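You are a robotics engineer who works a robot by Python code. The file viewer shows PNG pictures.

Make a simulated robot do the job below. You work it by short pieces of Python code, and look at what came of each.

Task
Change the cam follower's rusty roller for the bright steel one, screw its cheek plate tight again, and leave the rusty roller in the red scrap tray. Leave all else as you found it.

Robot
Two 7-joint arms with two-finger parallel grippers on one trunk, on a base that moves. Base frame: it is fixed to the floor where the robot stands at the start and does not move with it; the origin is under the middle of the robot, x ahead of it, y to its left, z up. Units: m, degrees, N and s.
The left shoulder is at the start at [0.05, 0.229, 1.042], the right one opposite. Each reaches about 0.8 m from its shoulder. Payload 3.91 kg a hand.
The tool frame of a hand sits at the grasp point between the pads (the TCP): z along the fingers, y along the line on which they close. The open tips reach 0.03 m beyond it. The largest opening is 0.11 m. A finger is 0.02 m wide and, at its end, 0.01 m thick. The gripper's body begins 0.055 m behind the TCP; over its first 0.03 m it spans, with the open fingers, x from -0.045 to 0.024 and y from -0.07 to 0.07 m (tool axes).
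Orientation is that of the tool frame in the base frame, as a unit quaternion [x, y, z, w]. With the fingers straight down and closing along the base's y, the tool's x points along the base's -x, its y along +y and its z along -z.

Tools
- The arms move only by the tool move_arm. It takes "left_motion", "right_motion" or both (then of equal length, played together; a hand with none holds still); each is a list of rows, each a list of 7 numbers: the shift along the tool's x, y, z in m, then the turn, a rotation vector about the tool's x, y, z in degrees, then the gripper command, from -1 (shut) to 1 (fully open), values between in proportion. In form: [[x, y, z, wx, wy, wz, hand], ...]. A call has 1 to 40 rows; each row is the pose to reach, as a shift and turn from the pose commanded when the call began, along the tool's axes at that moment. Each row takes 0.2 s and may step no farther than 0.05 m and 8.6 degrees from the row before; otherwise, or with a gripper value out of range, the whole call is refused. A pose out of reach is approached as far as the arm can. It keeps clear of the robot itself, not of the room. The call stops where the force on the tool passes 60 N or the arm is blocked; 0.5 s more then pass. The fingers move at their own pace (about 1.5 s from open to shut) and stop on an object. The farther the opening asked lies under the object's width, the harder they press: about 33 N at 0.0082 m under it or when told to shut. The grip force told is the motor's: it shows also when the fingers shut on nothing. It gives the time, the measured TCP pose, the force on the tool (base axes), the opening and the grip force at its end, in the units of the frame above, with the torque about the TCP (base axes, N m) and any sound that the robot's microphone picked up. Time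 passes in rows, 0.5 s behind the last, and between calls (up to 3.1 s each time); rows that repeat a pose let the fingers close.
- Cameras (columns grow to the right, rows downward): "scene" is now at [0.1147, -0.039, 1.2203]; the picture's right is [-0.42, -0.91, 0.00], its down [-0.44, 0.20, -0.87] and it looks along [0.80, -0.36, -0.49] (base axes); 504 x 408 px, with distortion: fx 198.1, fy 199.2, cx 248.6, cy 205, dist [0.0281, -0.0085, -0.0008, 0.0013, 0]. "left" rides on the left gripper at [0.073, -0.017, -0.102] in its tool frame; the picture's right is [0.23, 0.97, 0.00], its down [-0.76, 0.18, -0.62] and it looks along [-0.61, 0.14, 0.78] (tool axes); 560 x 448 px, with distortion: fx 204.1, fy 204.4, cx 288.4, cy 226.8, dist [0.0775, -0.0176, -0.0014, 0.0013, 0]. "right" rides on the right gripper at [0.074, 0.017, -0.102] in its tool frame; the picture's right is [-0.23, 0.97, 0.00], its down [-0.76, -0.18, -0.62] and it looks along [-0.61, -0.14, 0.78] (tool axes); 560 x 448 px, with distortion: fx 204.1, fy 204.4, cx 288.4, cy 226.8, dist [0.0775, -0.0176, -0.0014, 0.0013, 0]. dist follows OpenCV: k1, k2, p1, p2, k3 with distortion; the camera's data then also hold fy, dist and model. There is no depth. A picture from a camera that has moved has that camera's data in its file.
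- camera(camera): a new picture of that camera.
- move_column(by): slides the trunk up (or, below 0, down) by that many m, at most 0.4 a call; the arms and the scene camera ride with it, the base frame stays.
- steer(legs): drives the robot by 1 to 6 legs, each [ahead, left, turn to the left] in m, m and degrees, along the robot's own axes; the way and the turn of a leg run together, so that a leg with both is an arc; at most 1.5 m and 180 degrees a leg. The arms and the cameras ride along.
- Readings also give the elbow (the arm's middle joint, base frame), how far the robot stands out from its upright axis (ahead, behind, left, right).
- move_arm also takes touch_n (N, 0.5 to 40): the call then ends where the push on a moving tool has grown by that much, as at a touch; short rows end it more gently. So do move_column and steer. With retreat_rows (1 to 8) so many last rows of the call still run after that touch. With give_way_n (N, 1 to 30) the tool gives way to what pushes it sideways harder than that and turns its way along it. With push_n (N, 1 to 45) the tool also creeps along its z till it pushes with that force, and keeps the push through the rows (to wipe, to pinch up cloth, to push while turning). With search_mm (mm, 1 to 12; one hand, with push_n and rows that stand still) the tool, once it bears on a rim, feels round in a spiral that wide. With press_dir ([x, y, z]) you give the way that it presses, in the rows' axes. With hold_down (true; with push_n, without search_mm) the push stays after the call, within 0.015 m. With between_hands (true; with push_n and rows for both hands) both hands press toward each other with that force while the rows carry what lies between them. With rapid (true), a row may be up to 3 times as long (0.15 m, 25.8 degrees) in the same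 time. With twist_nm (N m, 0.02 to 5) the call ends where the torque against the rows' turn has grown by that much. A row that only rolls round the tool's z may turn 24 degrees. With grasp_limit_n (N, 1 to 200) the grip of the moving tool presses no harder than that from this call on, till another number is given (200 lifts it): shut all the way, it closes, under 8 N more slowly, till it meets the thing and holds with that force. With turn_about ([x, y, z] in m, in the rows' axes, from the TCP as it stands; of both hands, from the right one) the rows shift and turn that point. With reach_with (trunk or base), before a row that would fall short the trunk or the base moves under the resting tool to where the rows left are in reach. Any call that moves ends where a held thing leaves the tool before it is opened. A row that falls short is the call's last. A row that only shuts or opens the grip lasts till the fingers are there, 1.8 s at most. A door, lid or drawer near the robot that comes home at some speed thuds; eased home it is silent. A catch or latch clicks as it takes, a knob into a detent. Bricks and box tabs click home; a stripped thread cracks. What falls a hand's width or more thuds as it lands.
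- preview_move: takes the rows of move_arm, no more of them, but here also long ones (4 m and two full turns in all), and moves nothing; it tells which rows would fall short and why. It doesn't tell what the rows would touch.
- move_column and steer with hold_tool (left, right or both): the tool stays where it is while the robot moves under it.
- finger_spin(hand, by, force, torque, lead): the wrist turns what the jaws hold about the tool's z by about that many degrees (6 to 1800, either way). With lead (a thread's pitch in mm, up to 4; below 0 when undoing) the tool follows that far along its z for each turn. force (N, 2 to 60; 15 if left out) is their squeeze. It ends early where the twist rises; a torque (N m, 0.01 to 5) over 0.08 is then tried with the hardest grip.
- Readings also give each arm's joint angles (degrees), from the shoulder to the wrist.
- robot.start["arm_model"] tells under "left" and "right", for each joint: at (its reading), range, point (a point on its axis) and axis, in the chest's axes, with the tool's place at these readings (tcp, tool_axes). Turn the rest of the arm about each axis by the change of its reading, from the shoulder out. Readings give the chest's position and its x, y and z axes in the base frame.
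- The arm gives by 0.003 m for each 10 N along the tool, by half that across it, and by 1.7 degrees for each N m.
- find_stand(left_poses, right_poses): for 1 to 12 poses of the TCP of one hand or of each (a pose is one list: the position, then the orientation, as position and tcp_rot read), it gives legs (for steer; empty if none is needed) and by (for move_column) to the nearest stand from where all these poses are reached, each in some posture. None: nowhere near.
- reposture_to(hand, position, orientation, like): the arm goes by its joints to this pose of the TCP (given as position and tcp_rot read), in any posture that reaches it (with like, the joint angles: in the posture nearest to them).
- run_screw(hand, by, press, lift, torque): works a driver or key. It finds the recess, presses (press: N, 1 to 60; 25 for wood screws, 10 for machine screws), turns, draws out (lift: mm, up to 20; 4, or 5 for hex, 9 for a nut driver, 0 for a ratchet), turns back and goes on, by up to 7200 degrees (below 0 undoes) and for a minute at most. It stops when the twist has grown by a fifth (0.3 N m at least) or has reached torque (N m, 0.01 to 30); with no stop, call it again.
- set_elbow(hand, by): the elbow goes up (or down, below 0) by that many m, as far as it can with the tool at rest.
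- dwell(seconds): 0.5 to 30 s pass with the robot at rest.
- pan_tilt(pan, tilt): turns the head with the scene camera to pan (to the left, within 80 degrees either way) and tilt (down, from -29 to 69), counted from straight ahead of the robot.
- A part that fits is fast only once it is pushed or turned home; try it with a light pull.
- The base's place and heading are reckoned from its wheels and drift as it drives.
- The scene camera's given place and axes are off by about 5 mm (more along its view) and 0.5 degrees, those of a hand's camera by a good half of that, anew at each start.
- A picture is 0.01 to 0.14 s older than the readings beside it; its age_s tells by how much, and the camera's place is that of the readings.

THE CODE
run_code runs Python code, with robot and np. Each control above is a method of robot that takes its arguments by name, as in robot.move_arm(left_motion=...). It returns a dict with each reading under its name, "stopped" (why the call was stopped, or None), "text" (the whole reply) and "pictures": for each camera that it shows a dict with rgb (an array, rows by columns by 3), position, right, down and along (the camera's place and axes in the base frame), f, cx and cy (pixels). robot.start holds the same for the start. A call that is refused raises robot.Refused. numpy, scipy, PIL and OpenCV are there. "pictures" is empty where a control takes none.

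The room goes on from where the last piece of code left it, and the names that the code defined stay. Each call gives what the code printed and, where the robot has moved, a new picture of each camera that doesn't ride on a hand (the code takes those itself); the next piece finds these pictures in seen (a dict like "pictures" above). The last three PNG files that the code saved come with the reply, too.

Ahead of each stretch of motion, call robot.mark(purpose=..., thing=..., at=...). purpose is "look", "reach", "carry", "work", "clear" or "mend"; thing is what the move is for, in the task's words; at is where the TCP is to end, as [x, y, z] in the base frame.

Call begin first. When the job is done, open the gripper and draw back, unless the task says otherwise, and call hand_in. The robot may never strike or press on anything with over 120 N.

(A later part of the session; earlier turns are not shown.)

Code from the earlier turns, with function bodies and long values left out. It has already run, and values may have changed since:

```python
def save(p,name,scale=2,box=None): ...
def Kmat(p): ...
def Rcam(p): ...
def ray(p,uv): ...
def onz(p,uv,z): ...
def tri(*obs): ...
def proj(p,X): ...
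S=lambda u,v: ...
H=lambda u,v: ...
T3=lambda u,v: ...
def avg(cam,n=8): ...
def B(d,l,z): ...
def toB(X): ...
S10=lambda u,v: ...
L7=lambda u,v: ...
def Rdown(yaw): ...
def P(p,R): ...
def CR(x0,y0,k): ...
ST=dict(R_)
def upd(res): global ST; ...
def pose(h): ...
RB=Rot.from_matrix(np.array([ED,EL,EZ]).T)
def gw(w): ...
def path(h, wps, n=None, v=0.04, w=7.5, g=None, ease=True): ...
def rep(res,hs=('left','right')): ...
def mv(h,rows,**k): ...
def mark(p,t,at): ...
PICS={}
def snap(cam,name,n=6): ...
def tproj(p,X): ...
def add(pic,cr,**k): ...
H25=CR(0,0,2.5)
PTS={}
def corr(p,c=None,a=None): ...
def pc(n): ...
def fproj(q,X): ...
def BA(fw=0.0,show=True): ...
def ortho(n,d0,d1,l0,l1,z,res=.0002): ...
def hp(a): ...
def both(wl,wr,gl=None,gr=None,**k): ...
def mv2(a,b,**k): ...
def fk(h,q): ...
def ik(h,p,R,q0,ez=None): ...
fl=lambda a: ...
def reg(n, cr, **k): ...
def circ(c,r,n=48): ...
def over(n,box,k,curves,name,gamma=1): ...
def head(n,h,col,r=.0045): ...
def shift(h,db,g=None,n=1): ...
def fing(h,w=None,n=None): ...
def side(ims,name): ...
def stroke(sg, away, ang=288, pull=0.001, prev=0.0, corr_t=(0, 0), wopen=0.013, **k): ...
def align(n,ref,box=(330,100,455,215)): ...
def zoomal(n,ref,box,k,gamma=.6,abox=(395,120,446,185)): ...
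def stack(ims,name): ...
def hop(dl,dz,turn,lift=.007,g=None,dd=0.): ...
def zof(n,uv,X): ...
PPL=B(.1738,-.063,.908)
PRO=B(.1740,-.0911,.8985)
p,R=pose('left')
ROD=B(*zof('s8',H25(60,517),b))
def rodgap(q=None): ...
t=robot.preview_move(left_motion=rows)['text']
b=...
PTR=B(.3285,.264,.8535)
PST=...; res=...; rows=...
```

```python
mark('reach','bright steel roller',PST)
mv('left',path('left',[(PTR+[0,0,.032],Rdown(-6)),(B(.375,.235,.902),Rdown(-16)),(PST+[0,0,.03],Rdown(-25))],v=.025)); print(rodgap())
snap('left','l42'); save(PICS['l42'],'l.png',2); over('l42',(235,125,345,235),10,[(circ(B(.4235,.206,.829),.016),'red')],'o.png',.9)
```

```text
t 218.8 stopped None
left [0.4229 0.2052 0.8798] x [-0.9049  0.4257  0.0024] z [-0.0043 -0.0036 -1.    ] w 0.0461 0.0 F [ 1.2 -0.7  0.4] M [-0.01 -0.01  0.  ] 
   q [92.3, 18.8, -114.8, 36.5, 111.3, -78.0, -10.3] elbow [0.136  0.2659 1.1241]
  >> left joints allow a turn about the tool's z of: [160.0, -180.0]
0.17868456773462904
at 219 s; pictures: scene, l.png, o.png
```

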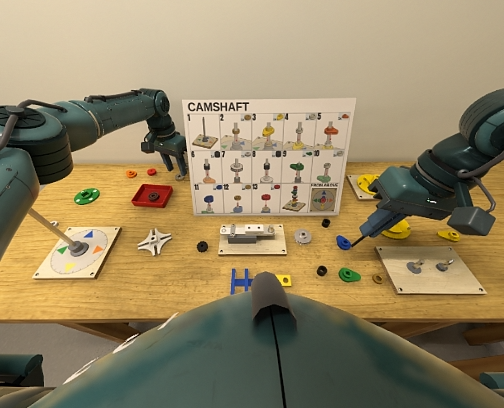

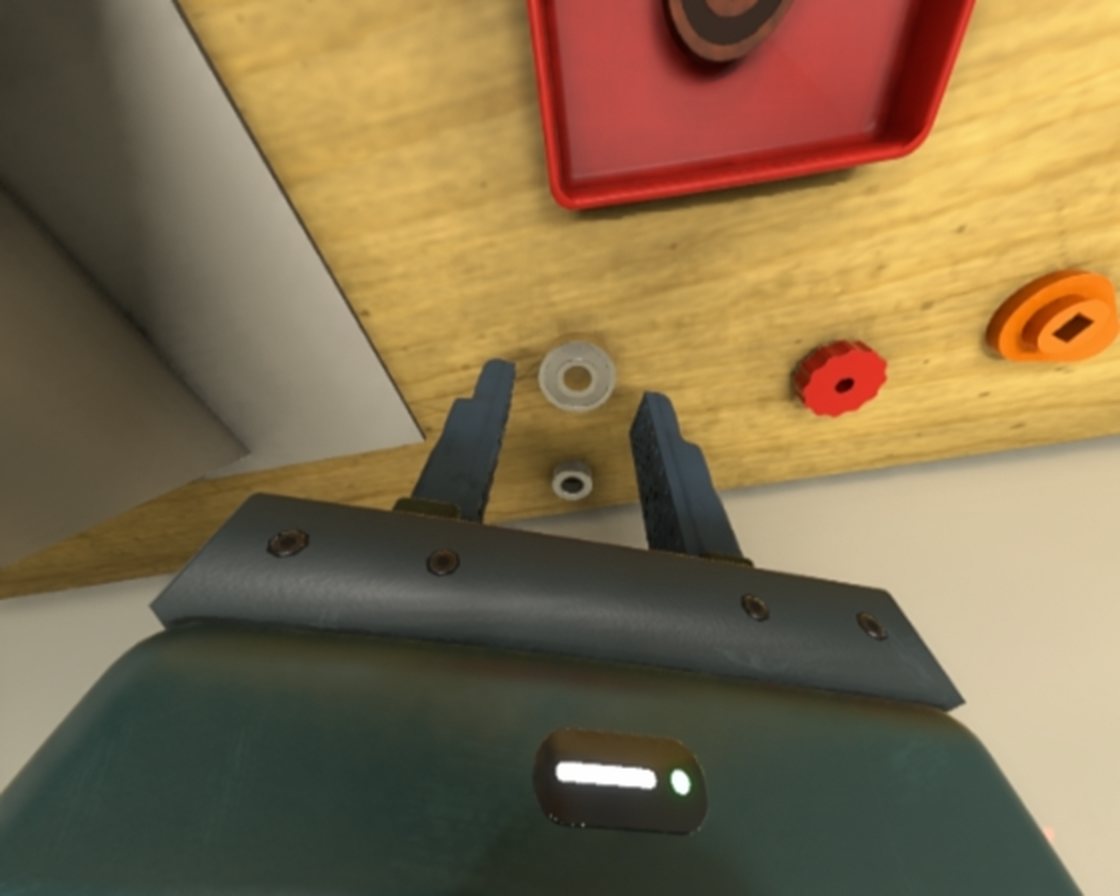

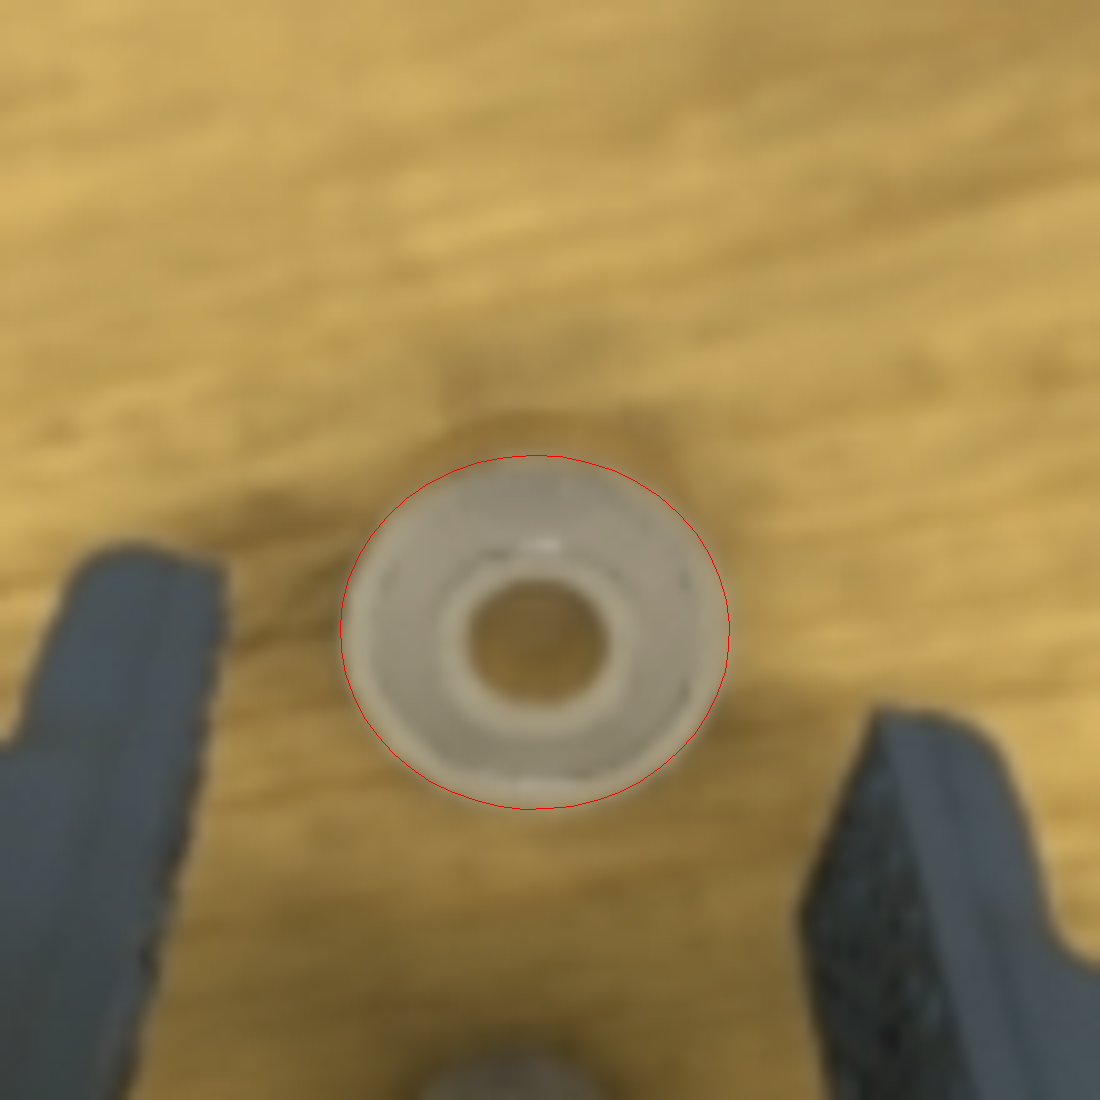

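```python
PST=B(.4243,.2066,.8512)
mark('reach','bright steel roller',PST)
mv('left',path('left',[(PST,Rdown(-25))],v=.012))
mv('left',[[0,0,0,0,0,0,-1]],grasp_limit_n=30)
snap('left','l43')
side([over('l39',(245,165,335,245),9,[],None,.7),over('l43',(245,165,335,245),9,[],None,.7)],'o.png')
Rq=Rdown(-89.7)
WPB=[(B(.415,.21,.90),Rdown(-25)),(B(.32,.225,.975),Rdown(-32)),(B(.215,.19,.99),Rdown(-46)),(B(.175,.05,.975),Rdown(-70)),(B(.1745,-.0911,.935),Rq)]
rows=path('left',WPB); print(robot.preview_move(left_motion=rows)['text'])
```

```text
t 220.0 stopped None
left [0.4228 0.2069 0.8521] x [-0.906   0.4234 -0.0017] z [ 0.0045  0.0056 -1.    ] w 0.0461 0.0 F [-0.   0.1  0.9] M [ 0.01 -0.05 -0.03] 
   q [89.2, 18.1, -114.5, 34.9, 109.8, -75.3, -10.7] elbow [0.1368 0.2573 1.109 ]
  >> left joints allow a turn about the tool's z of: [160.0, -190.0]
t 220.7 stopped None
left [0.4229 0.2069 0.8522] x [-0.906   0.4234 -0.001 ] z [ 0.0047  0.0076 -1.    ] w 0.0309 33.3 F [ 0.3 -0.8  0.7] M [-0.01 -0.    0.01] 
   q [89.2, 18.1, -114.5, 34.9, 109.8, -75.3, -10.7] elbow [0.1368 0.2573 1.109 ]
  >> left joints allow a turn about the tool's z of: [160.0, -190.0]
every row is in reach
at 221 s; pictures: scene, o.png
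```

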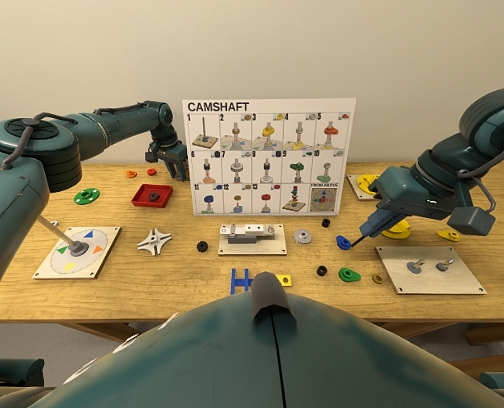

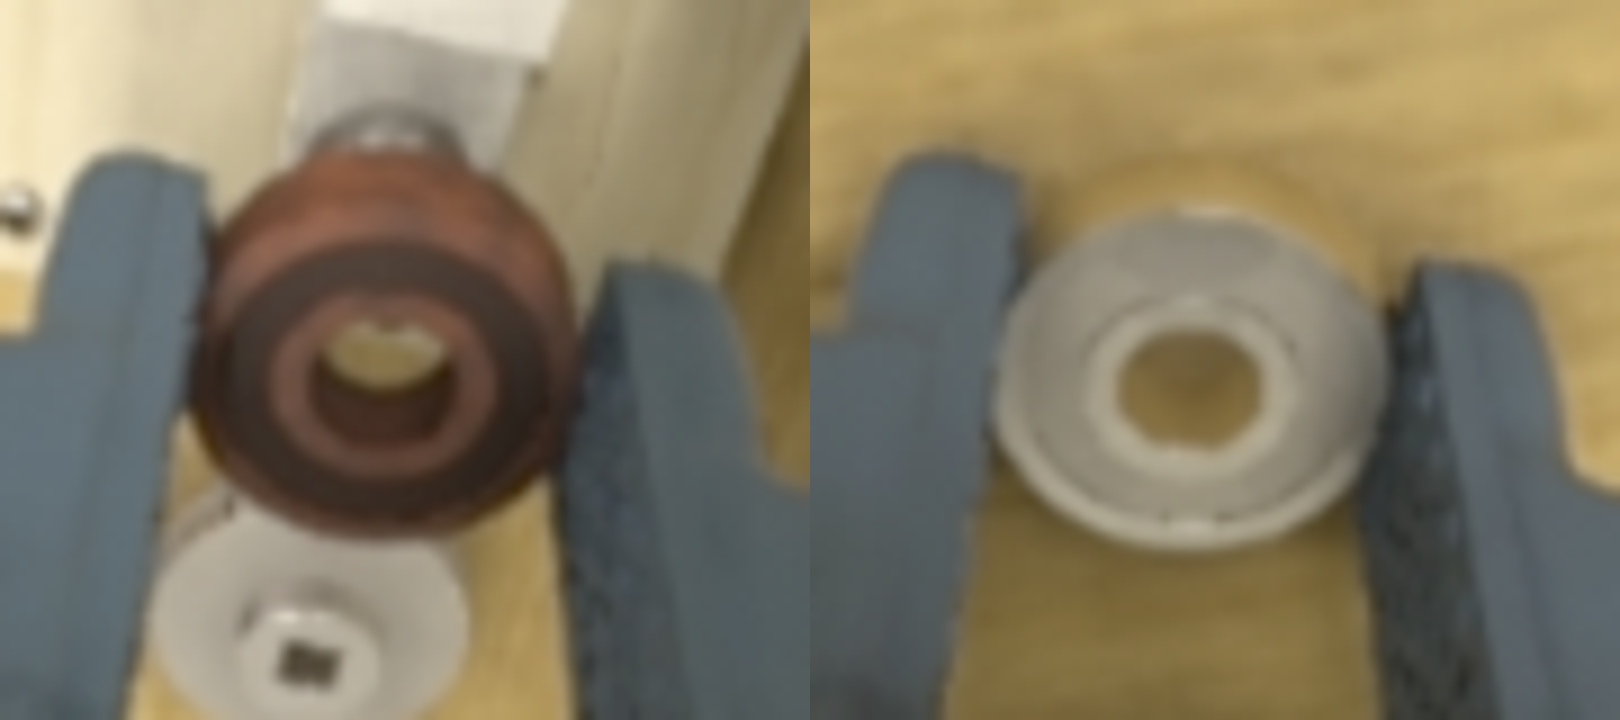

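```python
WPB=[(B(.413,.222,.90),Rdown(-25)),(B(.32,.245,.975),Rdown(-32)),(B(.215,.20,.995),Rdown(-46)),(B(.177,.05,.975),Rdown(-70)),(B(.1745,-.08,.94),Rq),(B(.1745,-.0908,.923),Rq)]
mark('carry','bright steel roller',PRO)
mv('left',path('left',WPB))
snap('left','l44'); snap('right','r44')
side([over('l39',(235,115,345,245),7,[],None,.8),over('l44',(235,115,345,245),7,[],None,.8)],'o.png')
side([over('r39',(390,120,480,200),9,[],None,.8),over('r44',(390,120,480,200),9,[],None,.8)],'o2.png')
```

```text
t 224.6 stopped None
left [ 0.1764 -0.0909  0.925 ] x [-0.0089  1.     -0.0019] z [-0.004 -0.002 -1.   ] w 0.0309 33.0 F [-0.8  0.4 -0.2] M [ 0.03  0.01 -0.03] 
   q [105.7, 6.0, -108.2, 96.2, 104.7, -72.4, -4.2] elbow [0.1363 0.195  1.1995]
  >> left joints allow a turn about the tool's z of: [170.0, -210.0]
at 225 s; pictures: scene, o.png, o2.png
```

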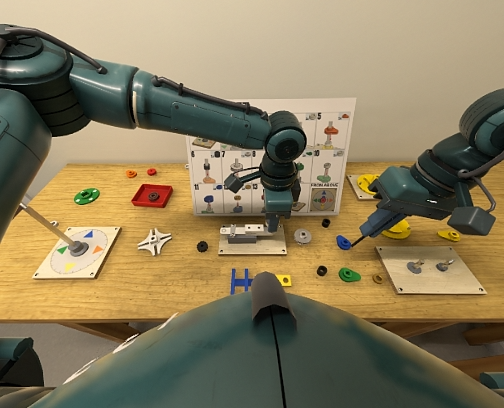

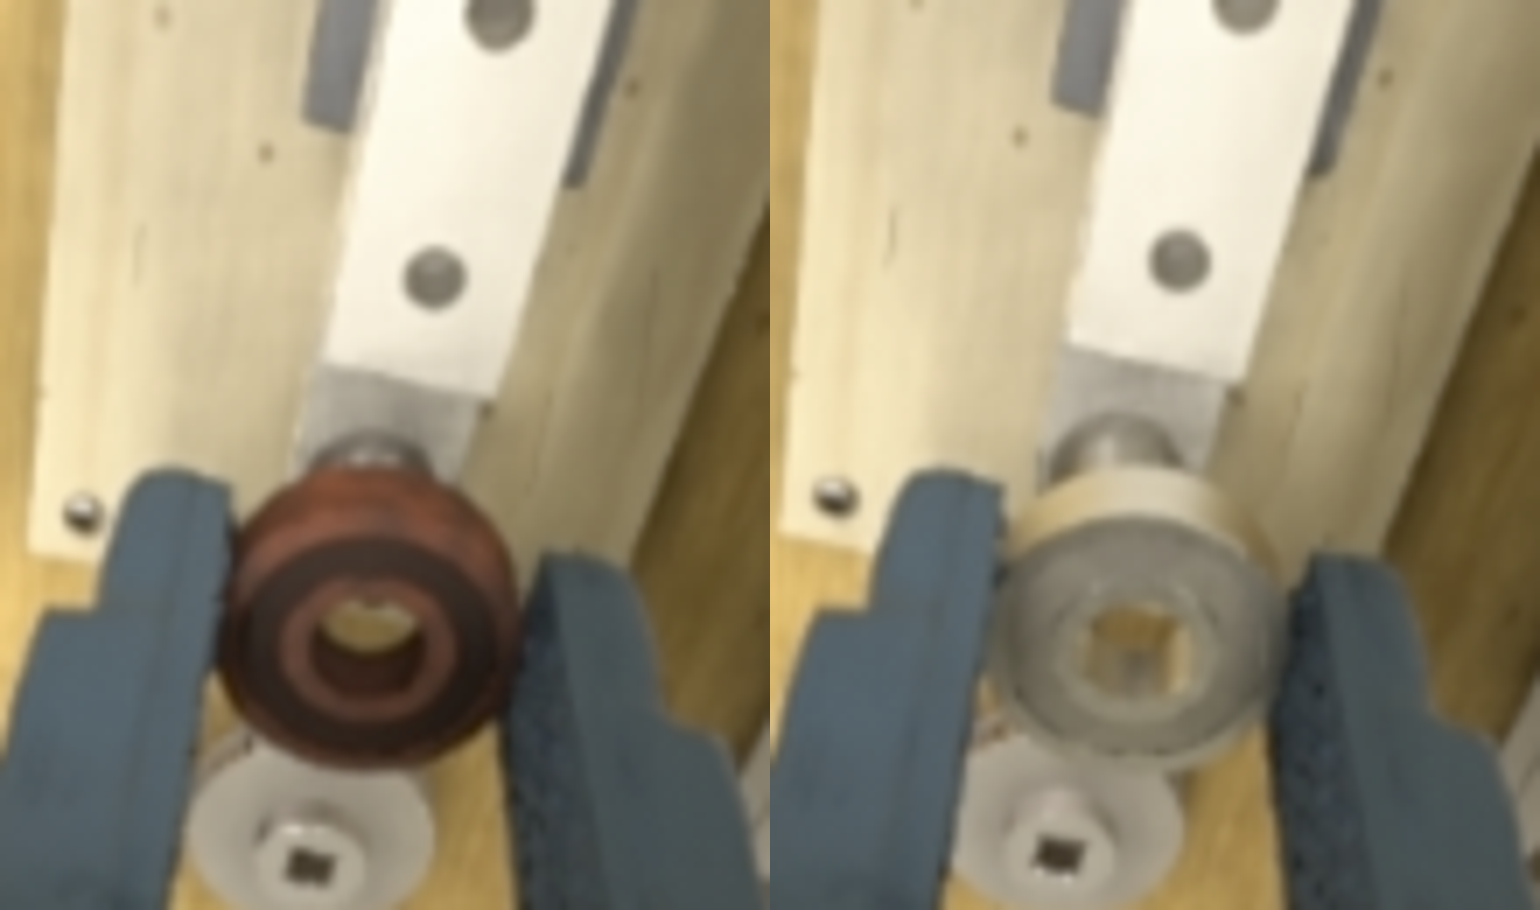

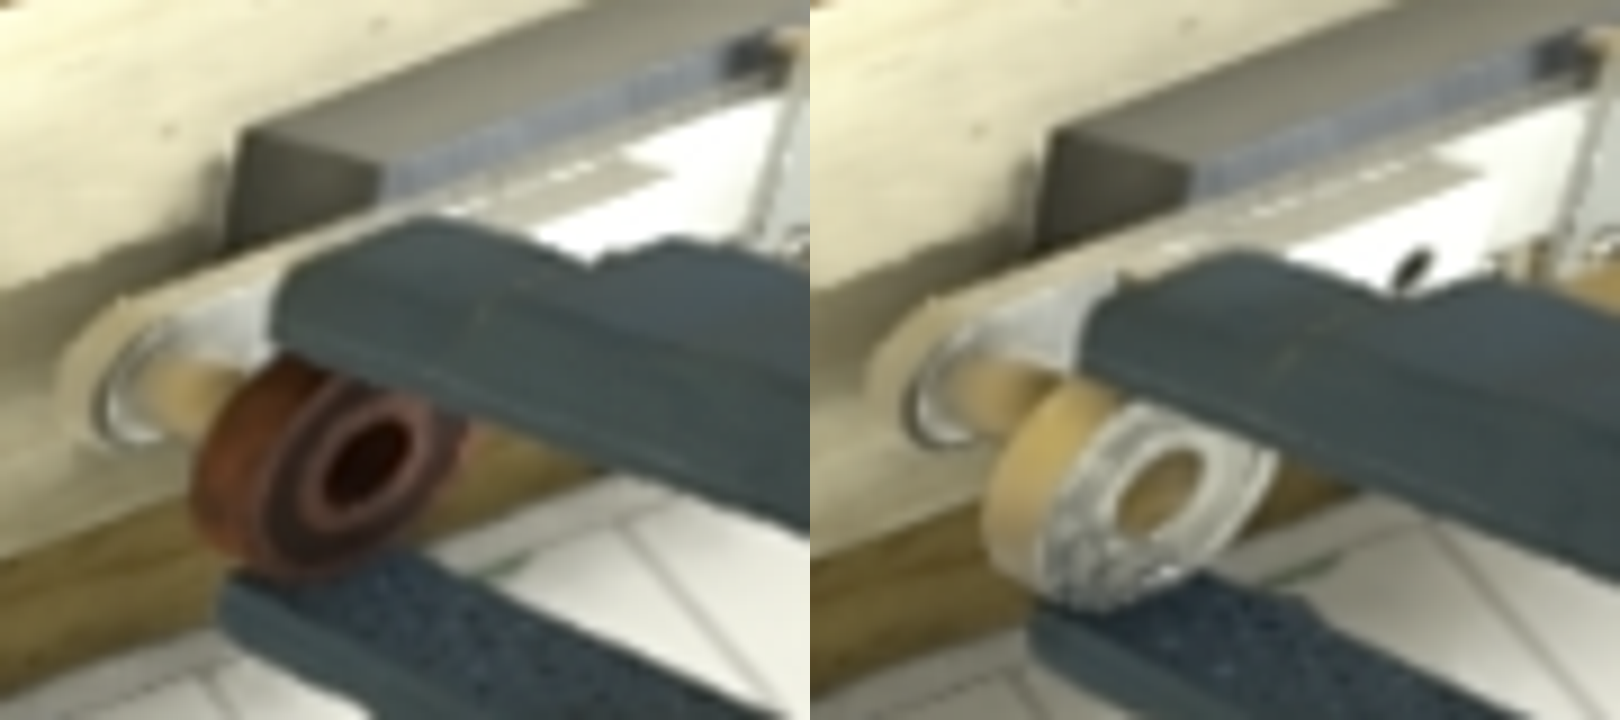

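```python
PTS['thR']=PTS['scR']*[1,1,0]+[0,0,.8787]; PTS['thL']=PTS['scL']*[1,1,0]+[0,0,.8787]
c=CR(235,115,7); c2=CR(390,120,9)
reg('l39',c,thR=(434,277),sp3=(266,152),bFR=(83,513),gdisc=(309,867)); reg('l44',c,thR=(409,261),sp3=(250,136),bFR=(65,497),gdisc=(287,854))
print(align('r44','r39',(340,100,410,200)))
reg('r39',c2,sp3=(169,129),sp2=(380,22)); reg('r44',c2,sp3=(169,129),sp2=(380,22))
a,ea=tri((pc('l39'),c(368,650)),(pc('r39'),c2(369,462))); b,eb=tri((pc('l44'),c(367,655)),(pc('r44'),c2(350,493)))
print(toB(a),ea,toB(b),eb,toB(PTS['pin'])); dv=toB(a)-toB(b); print(dv)
```

```text
reg l39 [-0.48 -0.21  0.25  2.6  -1.77  0.01] [ 0.03  0.26 -0.14 -0.16  0.07  0.02 -0.09 -0.31]
reg l44 [-0.39  0.75  0.65 -0.15 -0.4  -0.57] [-0.05  0.4  -0.2  -0.07  0.09 -0.12  0.14 -0.23]
(array([-0.0225,  0.0026], dtype=float32), 0.9825760603798681)
reg r39 [ 0.31  0.23 -0.07 -0.95  1.53  1.53] [ 0.04 -0.11  0.06  0.18]
reg r44 [ 0.28  0.23 -0.05 -0.98  1.37  1.47] [ 0.03 -0.1   0.06  0.18]
[ 0.1735 -0.091   0.9023] [0. 0.] [ 0.177  -0.0928  0.9023] [0. 0.] [ 0.1737 -0.0911  0.8841]
[-0.0036  0.0018 -0.    ]
at 225 s; pictures: none, as the robot has not moved
```

```python
mv('left',shift('left',[-.0034,.00175,-.006],n=2))
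snap('left','l45'); snap('right','r45')
side([over('l45',(235,115,345,245),7,[],None,.8),over('r45',(390,120,480,200),9,[],None,.8)],'o.png')
```

```text
t 225.5 stopped None
left [ 0.1734 -0.0892  0.9186] x [-0.0104  0.9999 -0.0019] z [-0.004 -0.002 -1.   ] w 0.0309 33.3 F [ 0.4 -0.5  1.4] M [0.   0.   0.02] 
   q [105.4, 6.2, -108.7, 97.3, 104.0, -71.7, -3.2] elbow [0.1342 0.1967 1.1998]
  >> left joints allow a turn about the tool's z of: [170.0, -210.0]
at 225 s; pictures: scene, o.png
```

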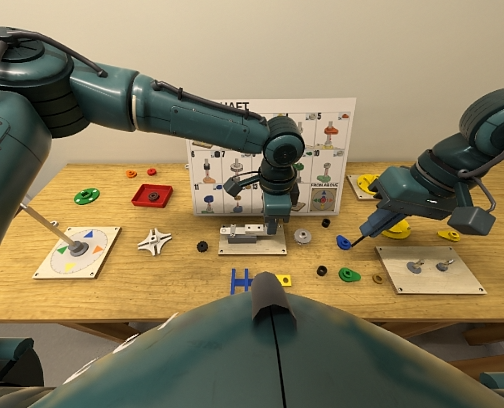

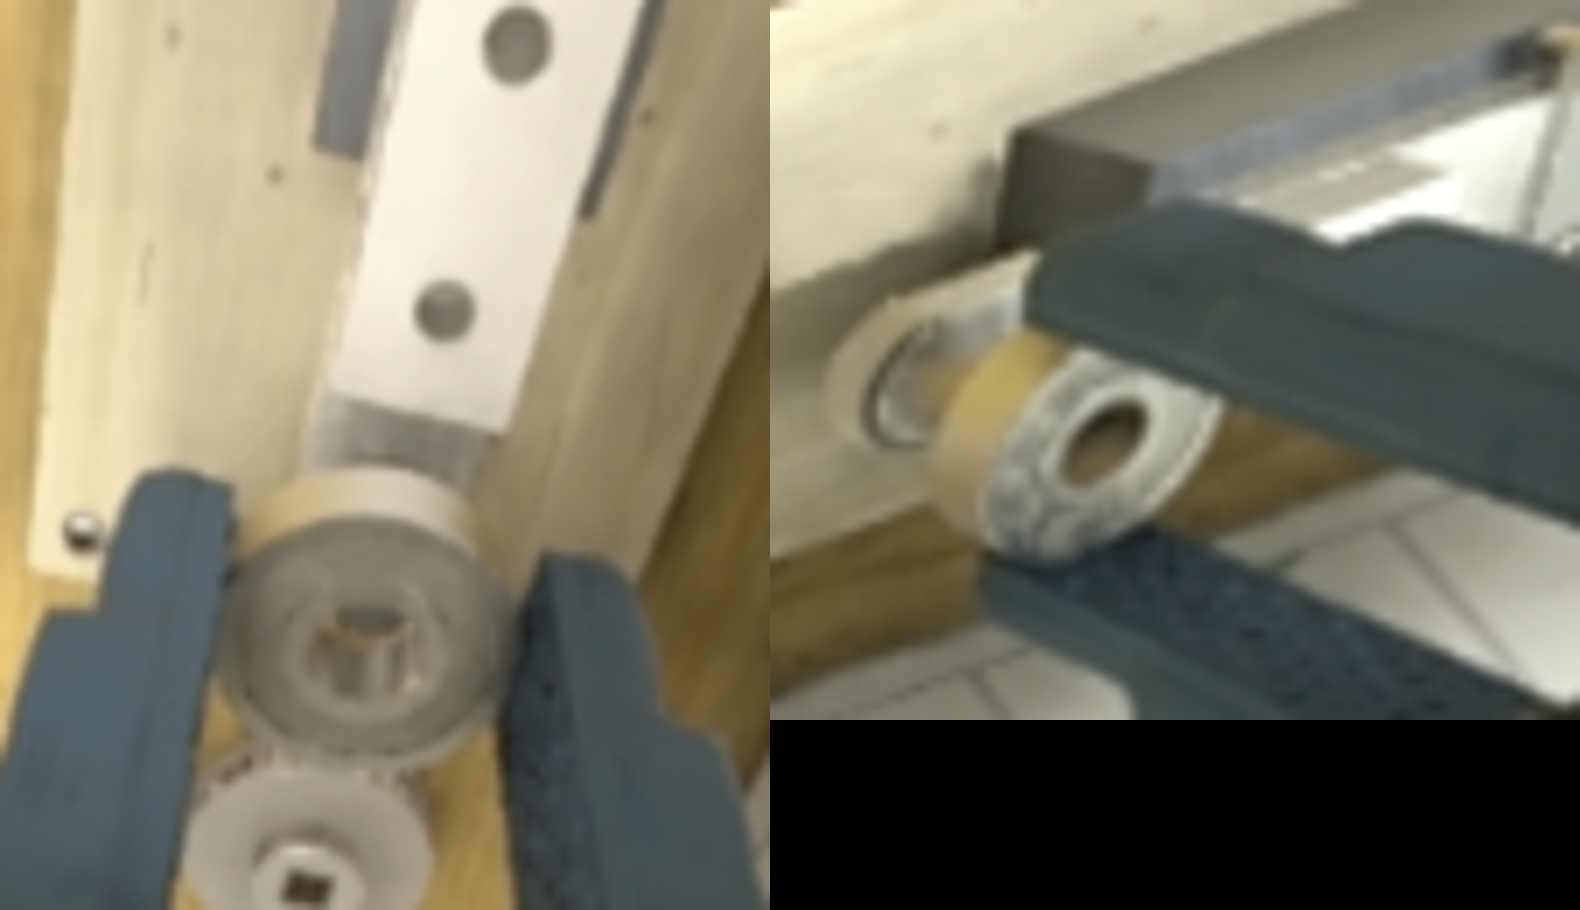

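```python
reg('l45',c,thR=(444,310),thL=(517,45),sp3=(275,175),bFR=(83,532),gdisc=(307,888)); reg('r45',c2,sp3=(169,129),sp2=(380,22))
b,eb=tri((pc('l45'),c(367,655)),(pc('r45'),c2(336,444))); print(toB(b),eb); dv=toB(PTS['pin'])-toB(b); dv[0]-=.0001; print(dv)
if np.abs(dv[:2]).max()<.0015:
    p,R=pose('left')
    rows=[fl([*R.inv().apply(RB.apply([dv[0],dv[1],-z])),0,0,0,-1]) for z in (.001,.003,.005,.008,.012,.015,.017,.0185,.02,.0215,.023)]
    mv('left',rows,touch_n=5)
    snap('left','l46'); snap('right','r46')
    side([over('l46',(235,115,345,245),6,[],None,.8),over('r46',(390,120,450,200),9,[],None,.8),over('r38',(390,120,450,200),9,[],None,.8)],'o.png')
```

```text
reg l45 [-1.03  0.42  0.41  0.41 -1.64 -0.72] [-0.01  0.44 -0.21 -0.08 -0.08 -0.26  0.27  0.02 -0.09 -0.15]
reg r45 [ 0.31  0.2  -0.08 -0.81  1.56  1.45] [ 0.04 -0.11  0.06  0.18]
[ 0.173  -0.0908  0.8967] [0.0001 0.0001]
[ 0.0006 -0.0003 -0.0126]
t 228.2 stopped stopped in row 11 (left hand): the force on the tool changed by as much as was asked; the commanded pose now lies on the row's line, as far along as the tool got
left [ 0.1737 -0.0899  0.9001] x [-0.0104  0.9999 -0.0019] z [-0.004 -0.002 -1.   ] w 0.0309 33.1 F [0.5 0.7 0.2] M [-0.01 -0.09  0.01] 
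   q [103.3, 5.7, -109.9, 96.8, 101.9, -70.3, -2.8] elbow [0.1366 0.1947 1.1893]
  >> left joints allow a turn about the tool's z of: [170.0, -200.0]
  >> stopped in row 11 (left hand): the force on the tool changed by as much as was asked; the commanded pose now lies on the row's line, as far along as the tool got
at 228 s; pictures: scene, o.png
```

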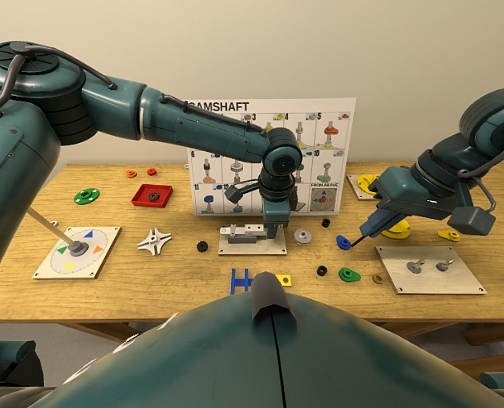

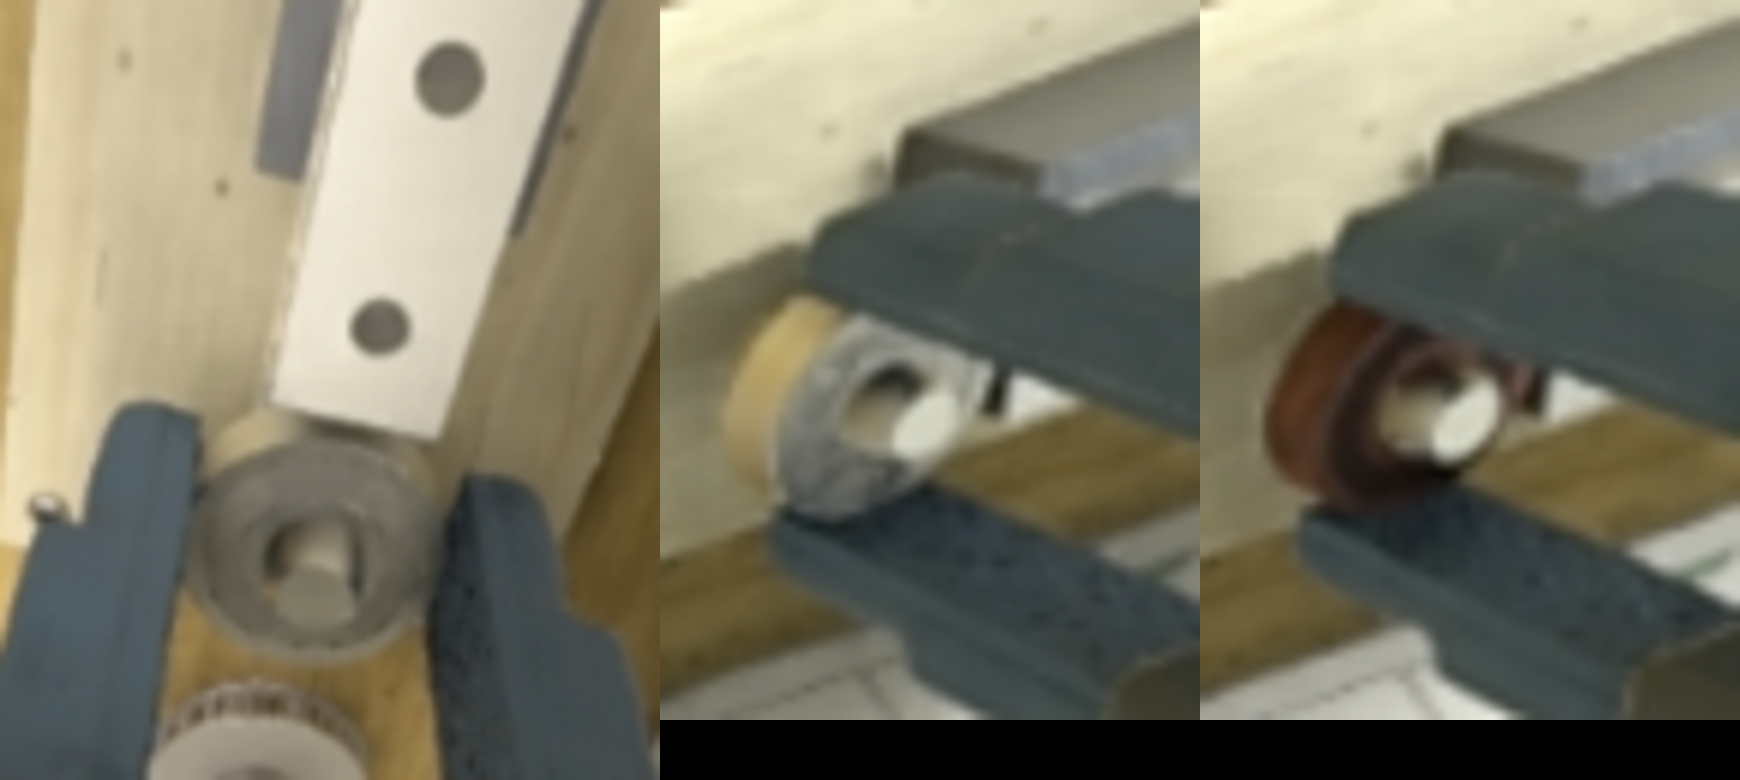

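```python
mark('clear','bright steel roller',PRO+[0,0,.025])
mv('left',[[0,0,0,0,0,0,gw(.04)]])
PP2=B(.0642,-.0912,.8582)
mark('reach','cheek plate',PP2)
mv('left',path('left',[(B(.172,-.091,.922),Rq),(B(.115,-.0912,.925),Rq),(B(.066,-.0912,.887),Rq),(PP2,Rq)],v=.022))
snap('left','l47'); snap('right','r47')
side([over('l36',(250,120,340,250),7,[],None,.7),over('l47',(250,120,340,250),7,[],None,.7)],'o.png')
side([over('r36',(355,10,445,190),6,[],None,.7),over('r47',(355,10,445,190),6,[],None,.7)],'o2.png')
```

```text
t 228.9 stopped None
left [ 0.1736 -0.0899  0.9   ] x [-0.0104  0.9999 -0.0019] z [-0.004 -0.002 -1.   ] w 0.0396 0.0 F [0.7 0.4 0.2] M [-0.03 -0.02  0.02] 
   q [103.3, 5.7, -109.9, 96.8, 101.8, -70.3, -2.8] elbow [0.1366 0.1947 1.1893]
  >> left joints allow a turn about the tool's z of: [170.0, -200.0]
t 231.4 stopped None
left [ 0.0649 -0.0905  0.8574] x [-0.0004  1.     -0.0028] z [ 0.0004 -0.0028 -1.    ] w 0.0396 0.0 F [-0.7  0.2 -0.3] M [-0.02  0.    0.01] 
   q [102.9, 1.0, -114.2, 114.8, 92.3, -62.9, 20.5] elbow [0.1375 0.1674 1.1839]
  >> left joints allow a turn about the tool's z of: [190.0, -150.0]
at 231 s; pictures: scene, o.png, o2.png
```

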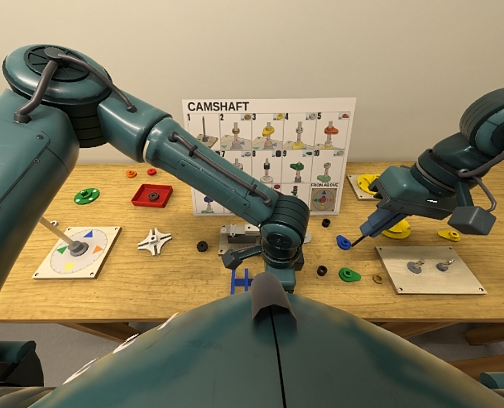

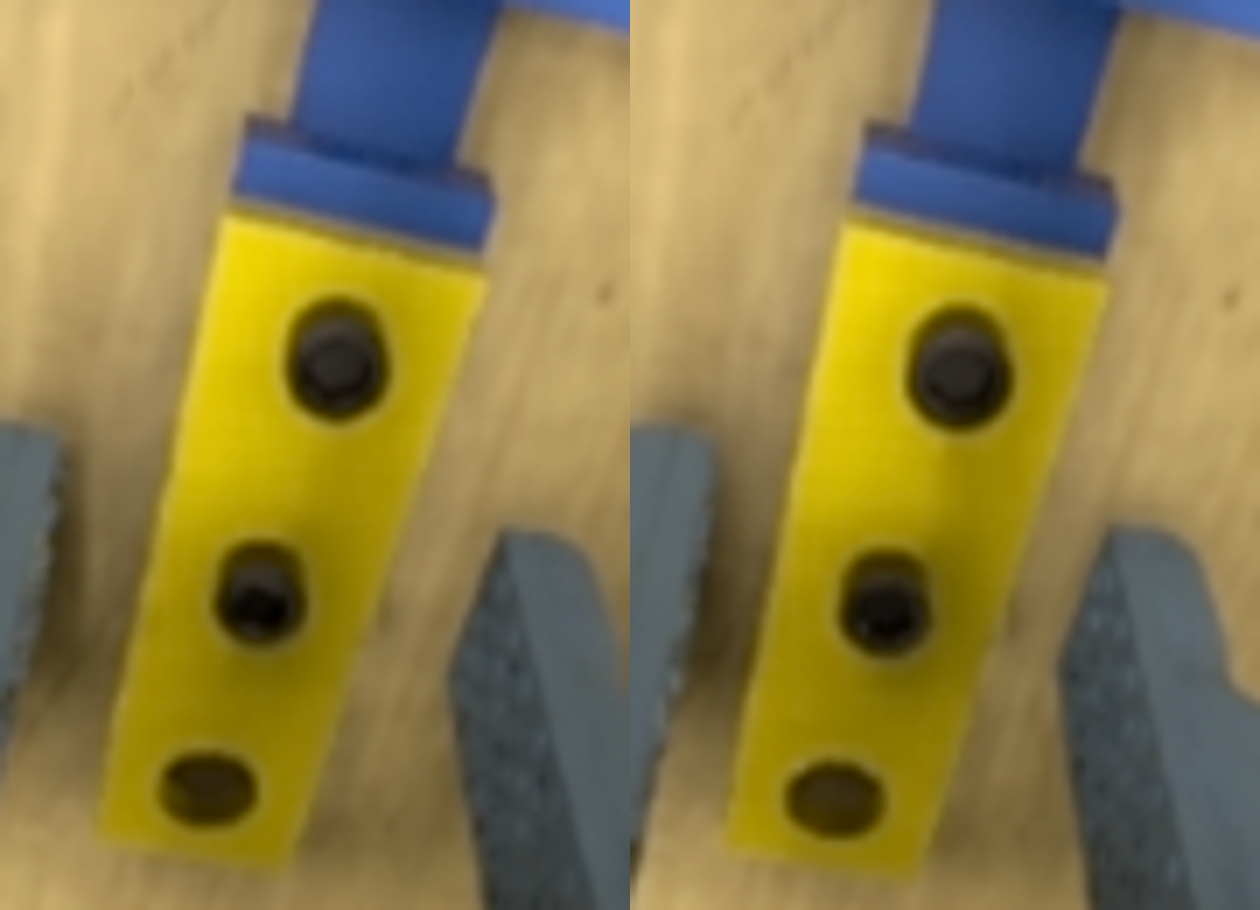

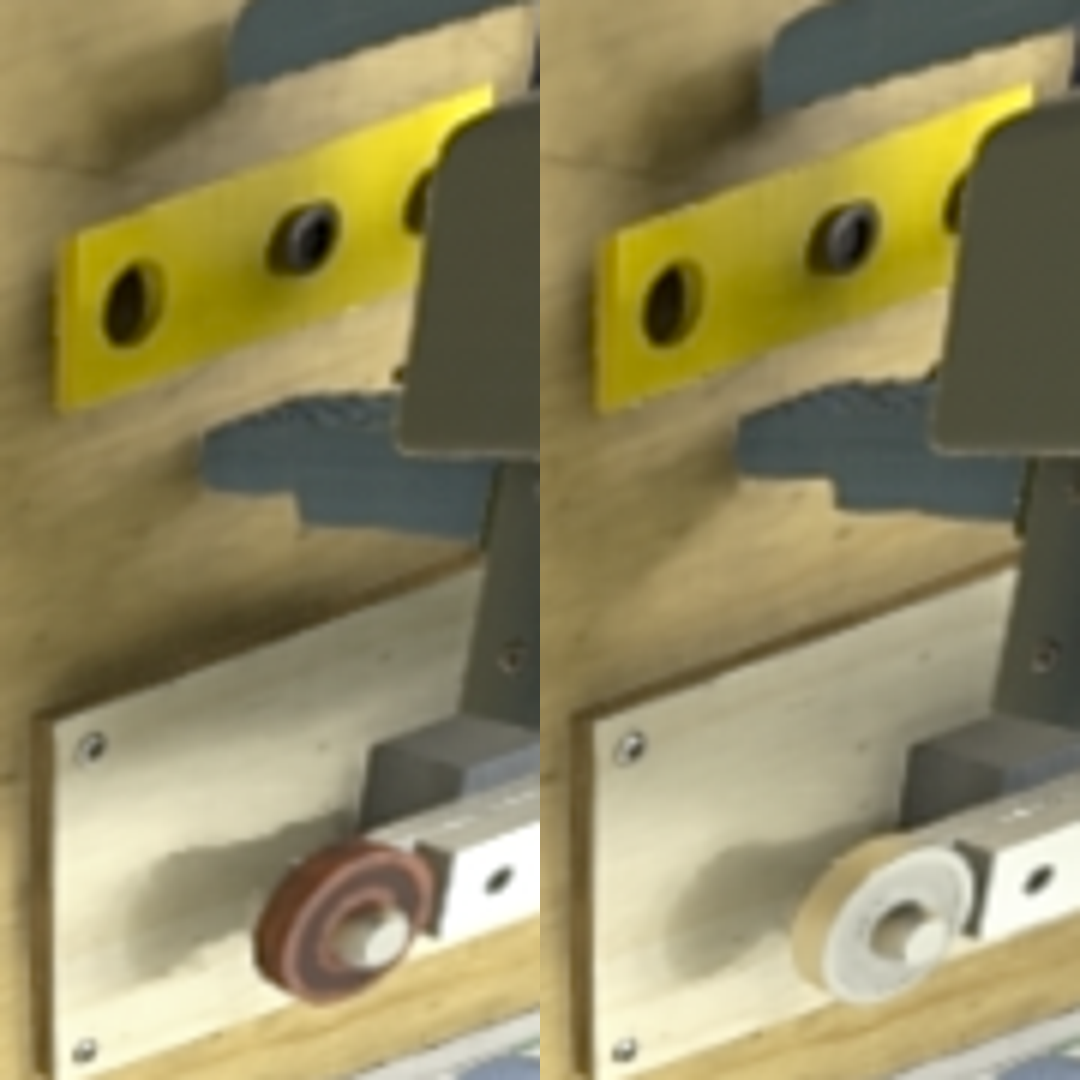

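```python
r_=shift('left',[-.0007,0,.0004],g=gw(.03))
mv('left',r_+[r_[0][:6]+[-1]],grasp_limit_n=25)
mark('carry','cheek plate',PPL)
res=mv('left',shift('left',[0,0,.012],n=4),touch_n=10)
snap('left','l48')
if not res['stopped'] and .022<res['left_gripper_width']<.025:
    mv('left',path('left',[(B(.068,-.09,.895),Rq),(B(.115,-.078,.93),Rq),(B(.168,-.0645,.93),Rq),(B(.1736,-.063,.9235),Rq)],v=.02))
    snap('left','l49'); snap('right','r49')
    side([over('l32',(235,105,345,255),7,[],None,.8),over('l49',(235,105,345,255),7,[],None,.8)],'o.png')
    side([over('r32',(390,120,480,200),9,[],None,.8),over('r49',(390,120,480,200),9,[],None,.8)],'o2.png')
else: over('l48',(235,105,345,255),7,[],'o.png',.8)
```

```text
t 232.4 stopped None
left [ 0.065  -0.0911  0.8589] x [-0.0004  1.     -0.0028] z [ 0.0004 -0.0028 -1.    ] w 0.0237 23.2 F [-0.4  0.4 -0.2] M [0.   0.02 0.04] 
   q [103.0, 1.0, -114.1, 114.9, 92.4, -63.0, 20.6] elbow [0.1375 0.1674 1.1839]
  >> left joints allow a turn about the tool's z of: [190.0, -150.0]
t 233.5 stopped stopped in row 3 (left hand): the force on the tool changed by as much as was asked; the commanded pose now lies on the row's line, as far along as the tool got
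left [ 0.065  -0.0911  0.8589] x [-0.0032  1.     -0.0044] z [-0.0008 -0.0044 -1.    ] w 0.0237 22.7 F [ 1.  -0.6 -0.3] M [0.01 0.03 0.05] 
   q [102.9, 1.1, -114.0, 114.9, 92.3, -63.1, 20.6] elbow [0.1376 0.1668 1.1811]
  >> left joints allow a turn about the tool's z of: [190.0, -150.0]
  >> stopped in row 3 (left hand): the force on the tool changed by as much as was asked; the commanded pose now lies on the row's line, as far along as the tool got
at 234 s; pictures: scene, o.png
```

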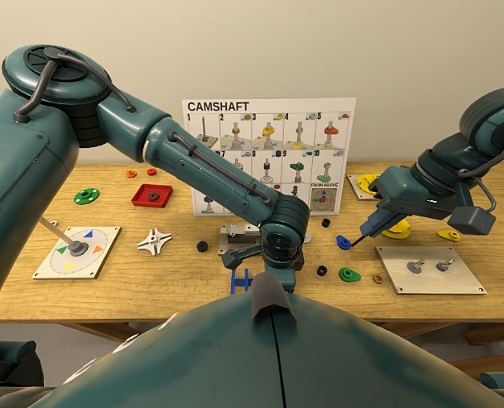

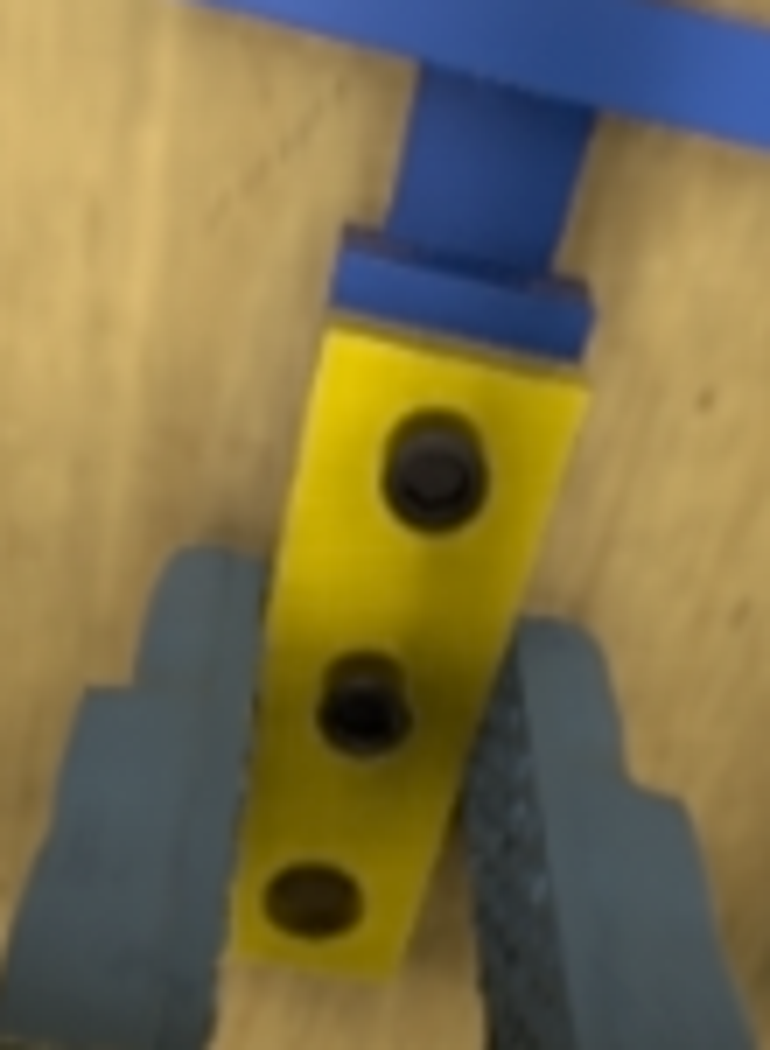

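```python
mark('mend','cheek plate',pose('left')[0]+[0,0,.002])
r_=shift('left',[0,0,.0017],g=gw(.029))
mv('left',[[0,0,0,0,0,0,gw(.029)]]+r_+[r_[0][:6]+[-1]])
snap('left','l48b')
mark('carry','cheek plate',PPL)
res=mv('left',shift('left',[0,0,.012],n=4),touch_n=8)
snap('left','l48'); snap('right','r48')
side([over('l48b',(250,120,340,250),6,[],None,.7),over('l48',(250,120,340,250),6,[],None,.7),over('r48',(355,10,445,100),7,[],None,.7)],'o.png')
```

```text
t 234.7 stopped None
left [ 0.0632 -0.0905  0.8602] x [-0.0017  1.     -0.0028] z [ 0.0004 -0.0028 -1.    ] w 0.0237 22.3 F [-1.  -0.3  0.2] M [-0.01 -0.04  0.01] 
   q [103.0, 1.1, -113.7, 115.1, 92.4, -63.2, 20.8] elbow [0.1387 0.1698 1.1839]
  >> left joints allow a turn about the tool's z of: [190.0, -150.0]
t 235.9 stopped None
left [ 0.0634 -0.0903  0.8713] x [-0.0032  1.     -0.0044] z [-0.0008 -0.0044 -1.    ] w 0.0237 21.9 F [ 0.5  0.4 -0.4] M [-0.03 -0.02 -0.03] 
   q [104.1, 1.9, -112.3, 115.6, 94.0, -64.3, 20.2] elbow [0.139  0.1717 1.1914]
  >> left joints allow a turn about the tool's z of: [190.0, -150.0]
at 236 s; pictures: scene, o.png
```

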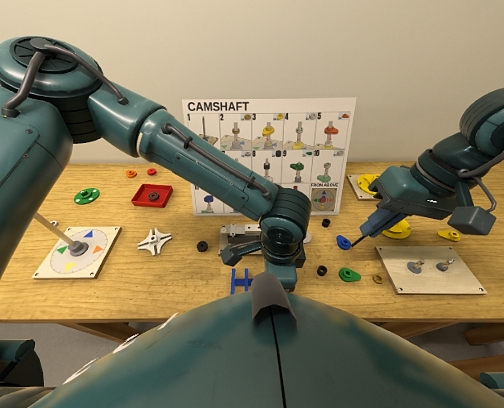

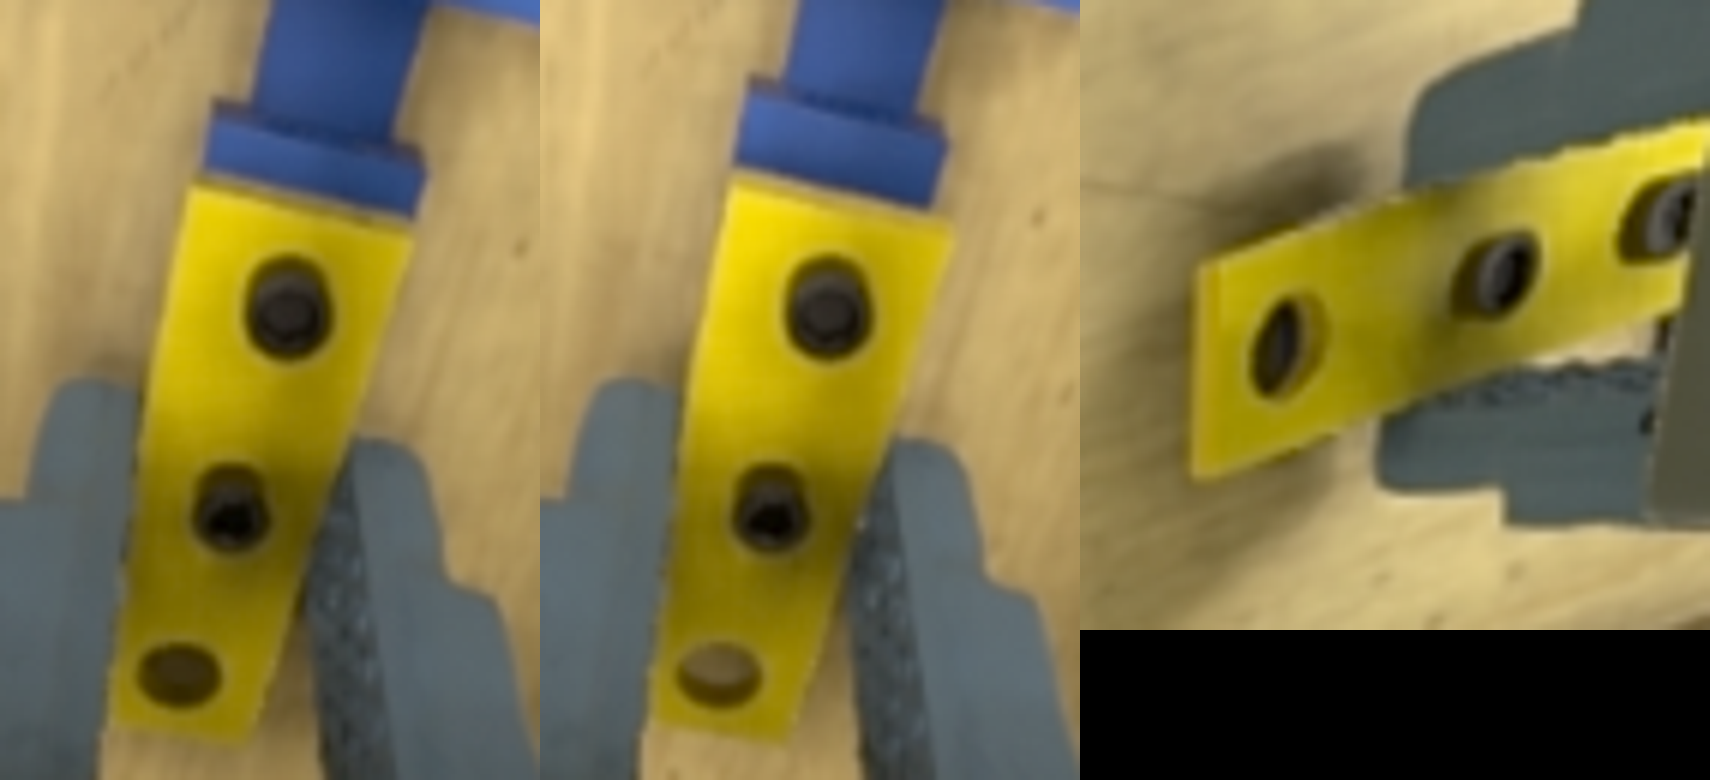

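```python
mark('carry','cheek plate',PPL+[0,0,.002])
mv('left',path('left',[(B(.068,-.09,.898),Rq),(B(.115,-.078,.932),Rq),(B(.168,-.0645,.931),Rq),(B(.1736,-.063,.922),Rq)],v=.02))
snap('left','l49'); snap('right','r49')
side([over('l32',(235,105,345,255),7,[],None,.8),over('l49',(235,105,345,255),7,[],None,.8)],'o.png')
side([over('r32',(390,120,480,200),9,[],None,.8),over('r49',(390,120,480,200),9,[],None,.8)],'o2.png')
```

```text
t 238.4 stopped None
left [ 0.1736 -0.0635  0.9229] x [-0.0032  1.      0.0048] z [ 0.0036  0.0048 -1.    ] w 0.0237 22.3 F [-0.1 -0.4 -0.3] M [ 0.01  0.02 -0.04] 
   q [105.7, 10.9, -108.3, 101.3, 102.4, -72.8, -3.9] elbow [0.1336 0.2192 1.1984]
  >> left joints allow a turn about the tool's z of: [170.0, -210.0]
at 238 s; pictures: scene, o.png, o2.png
```

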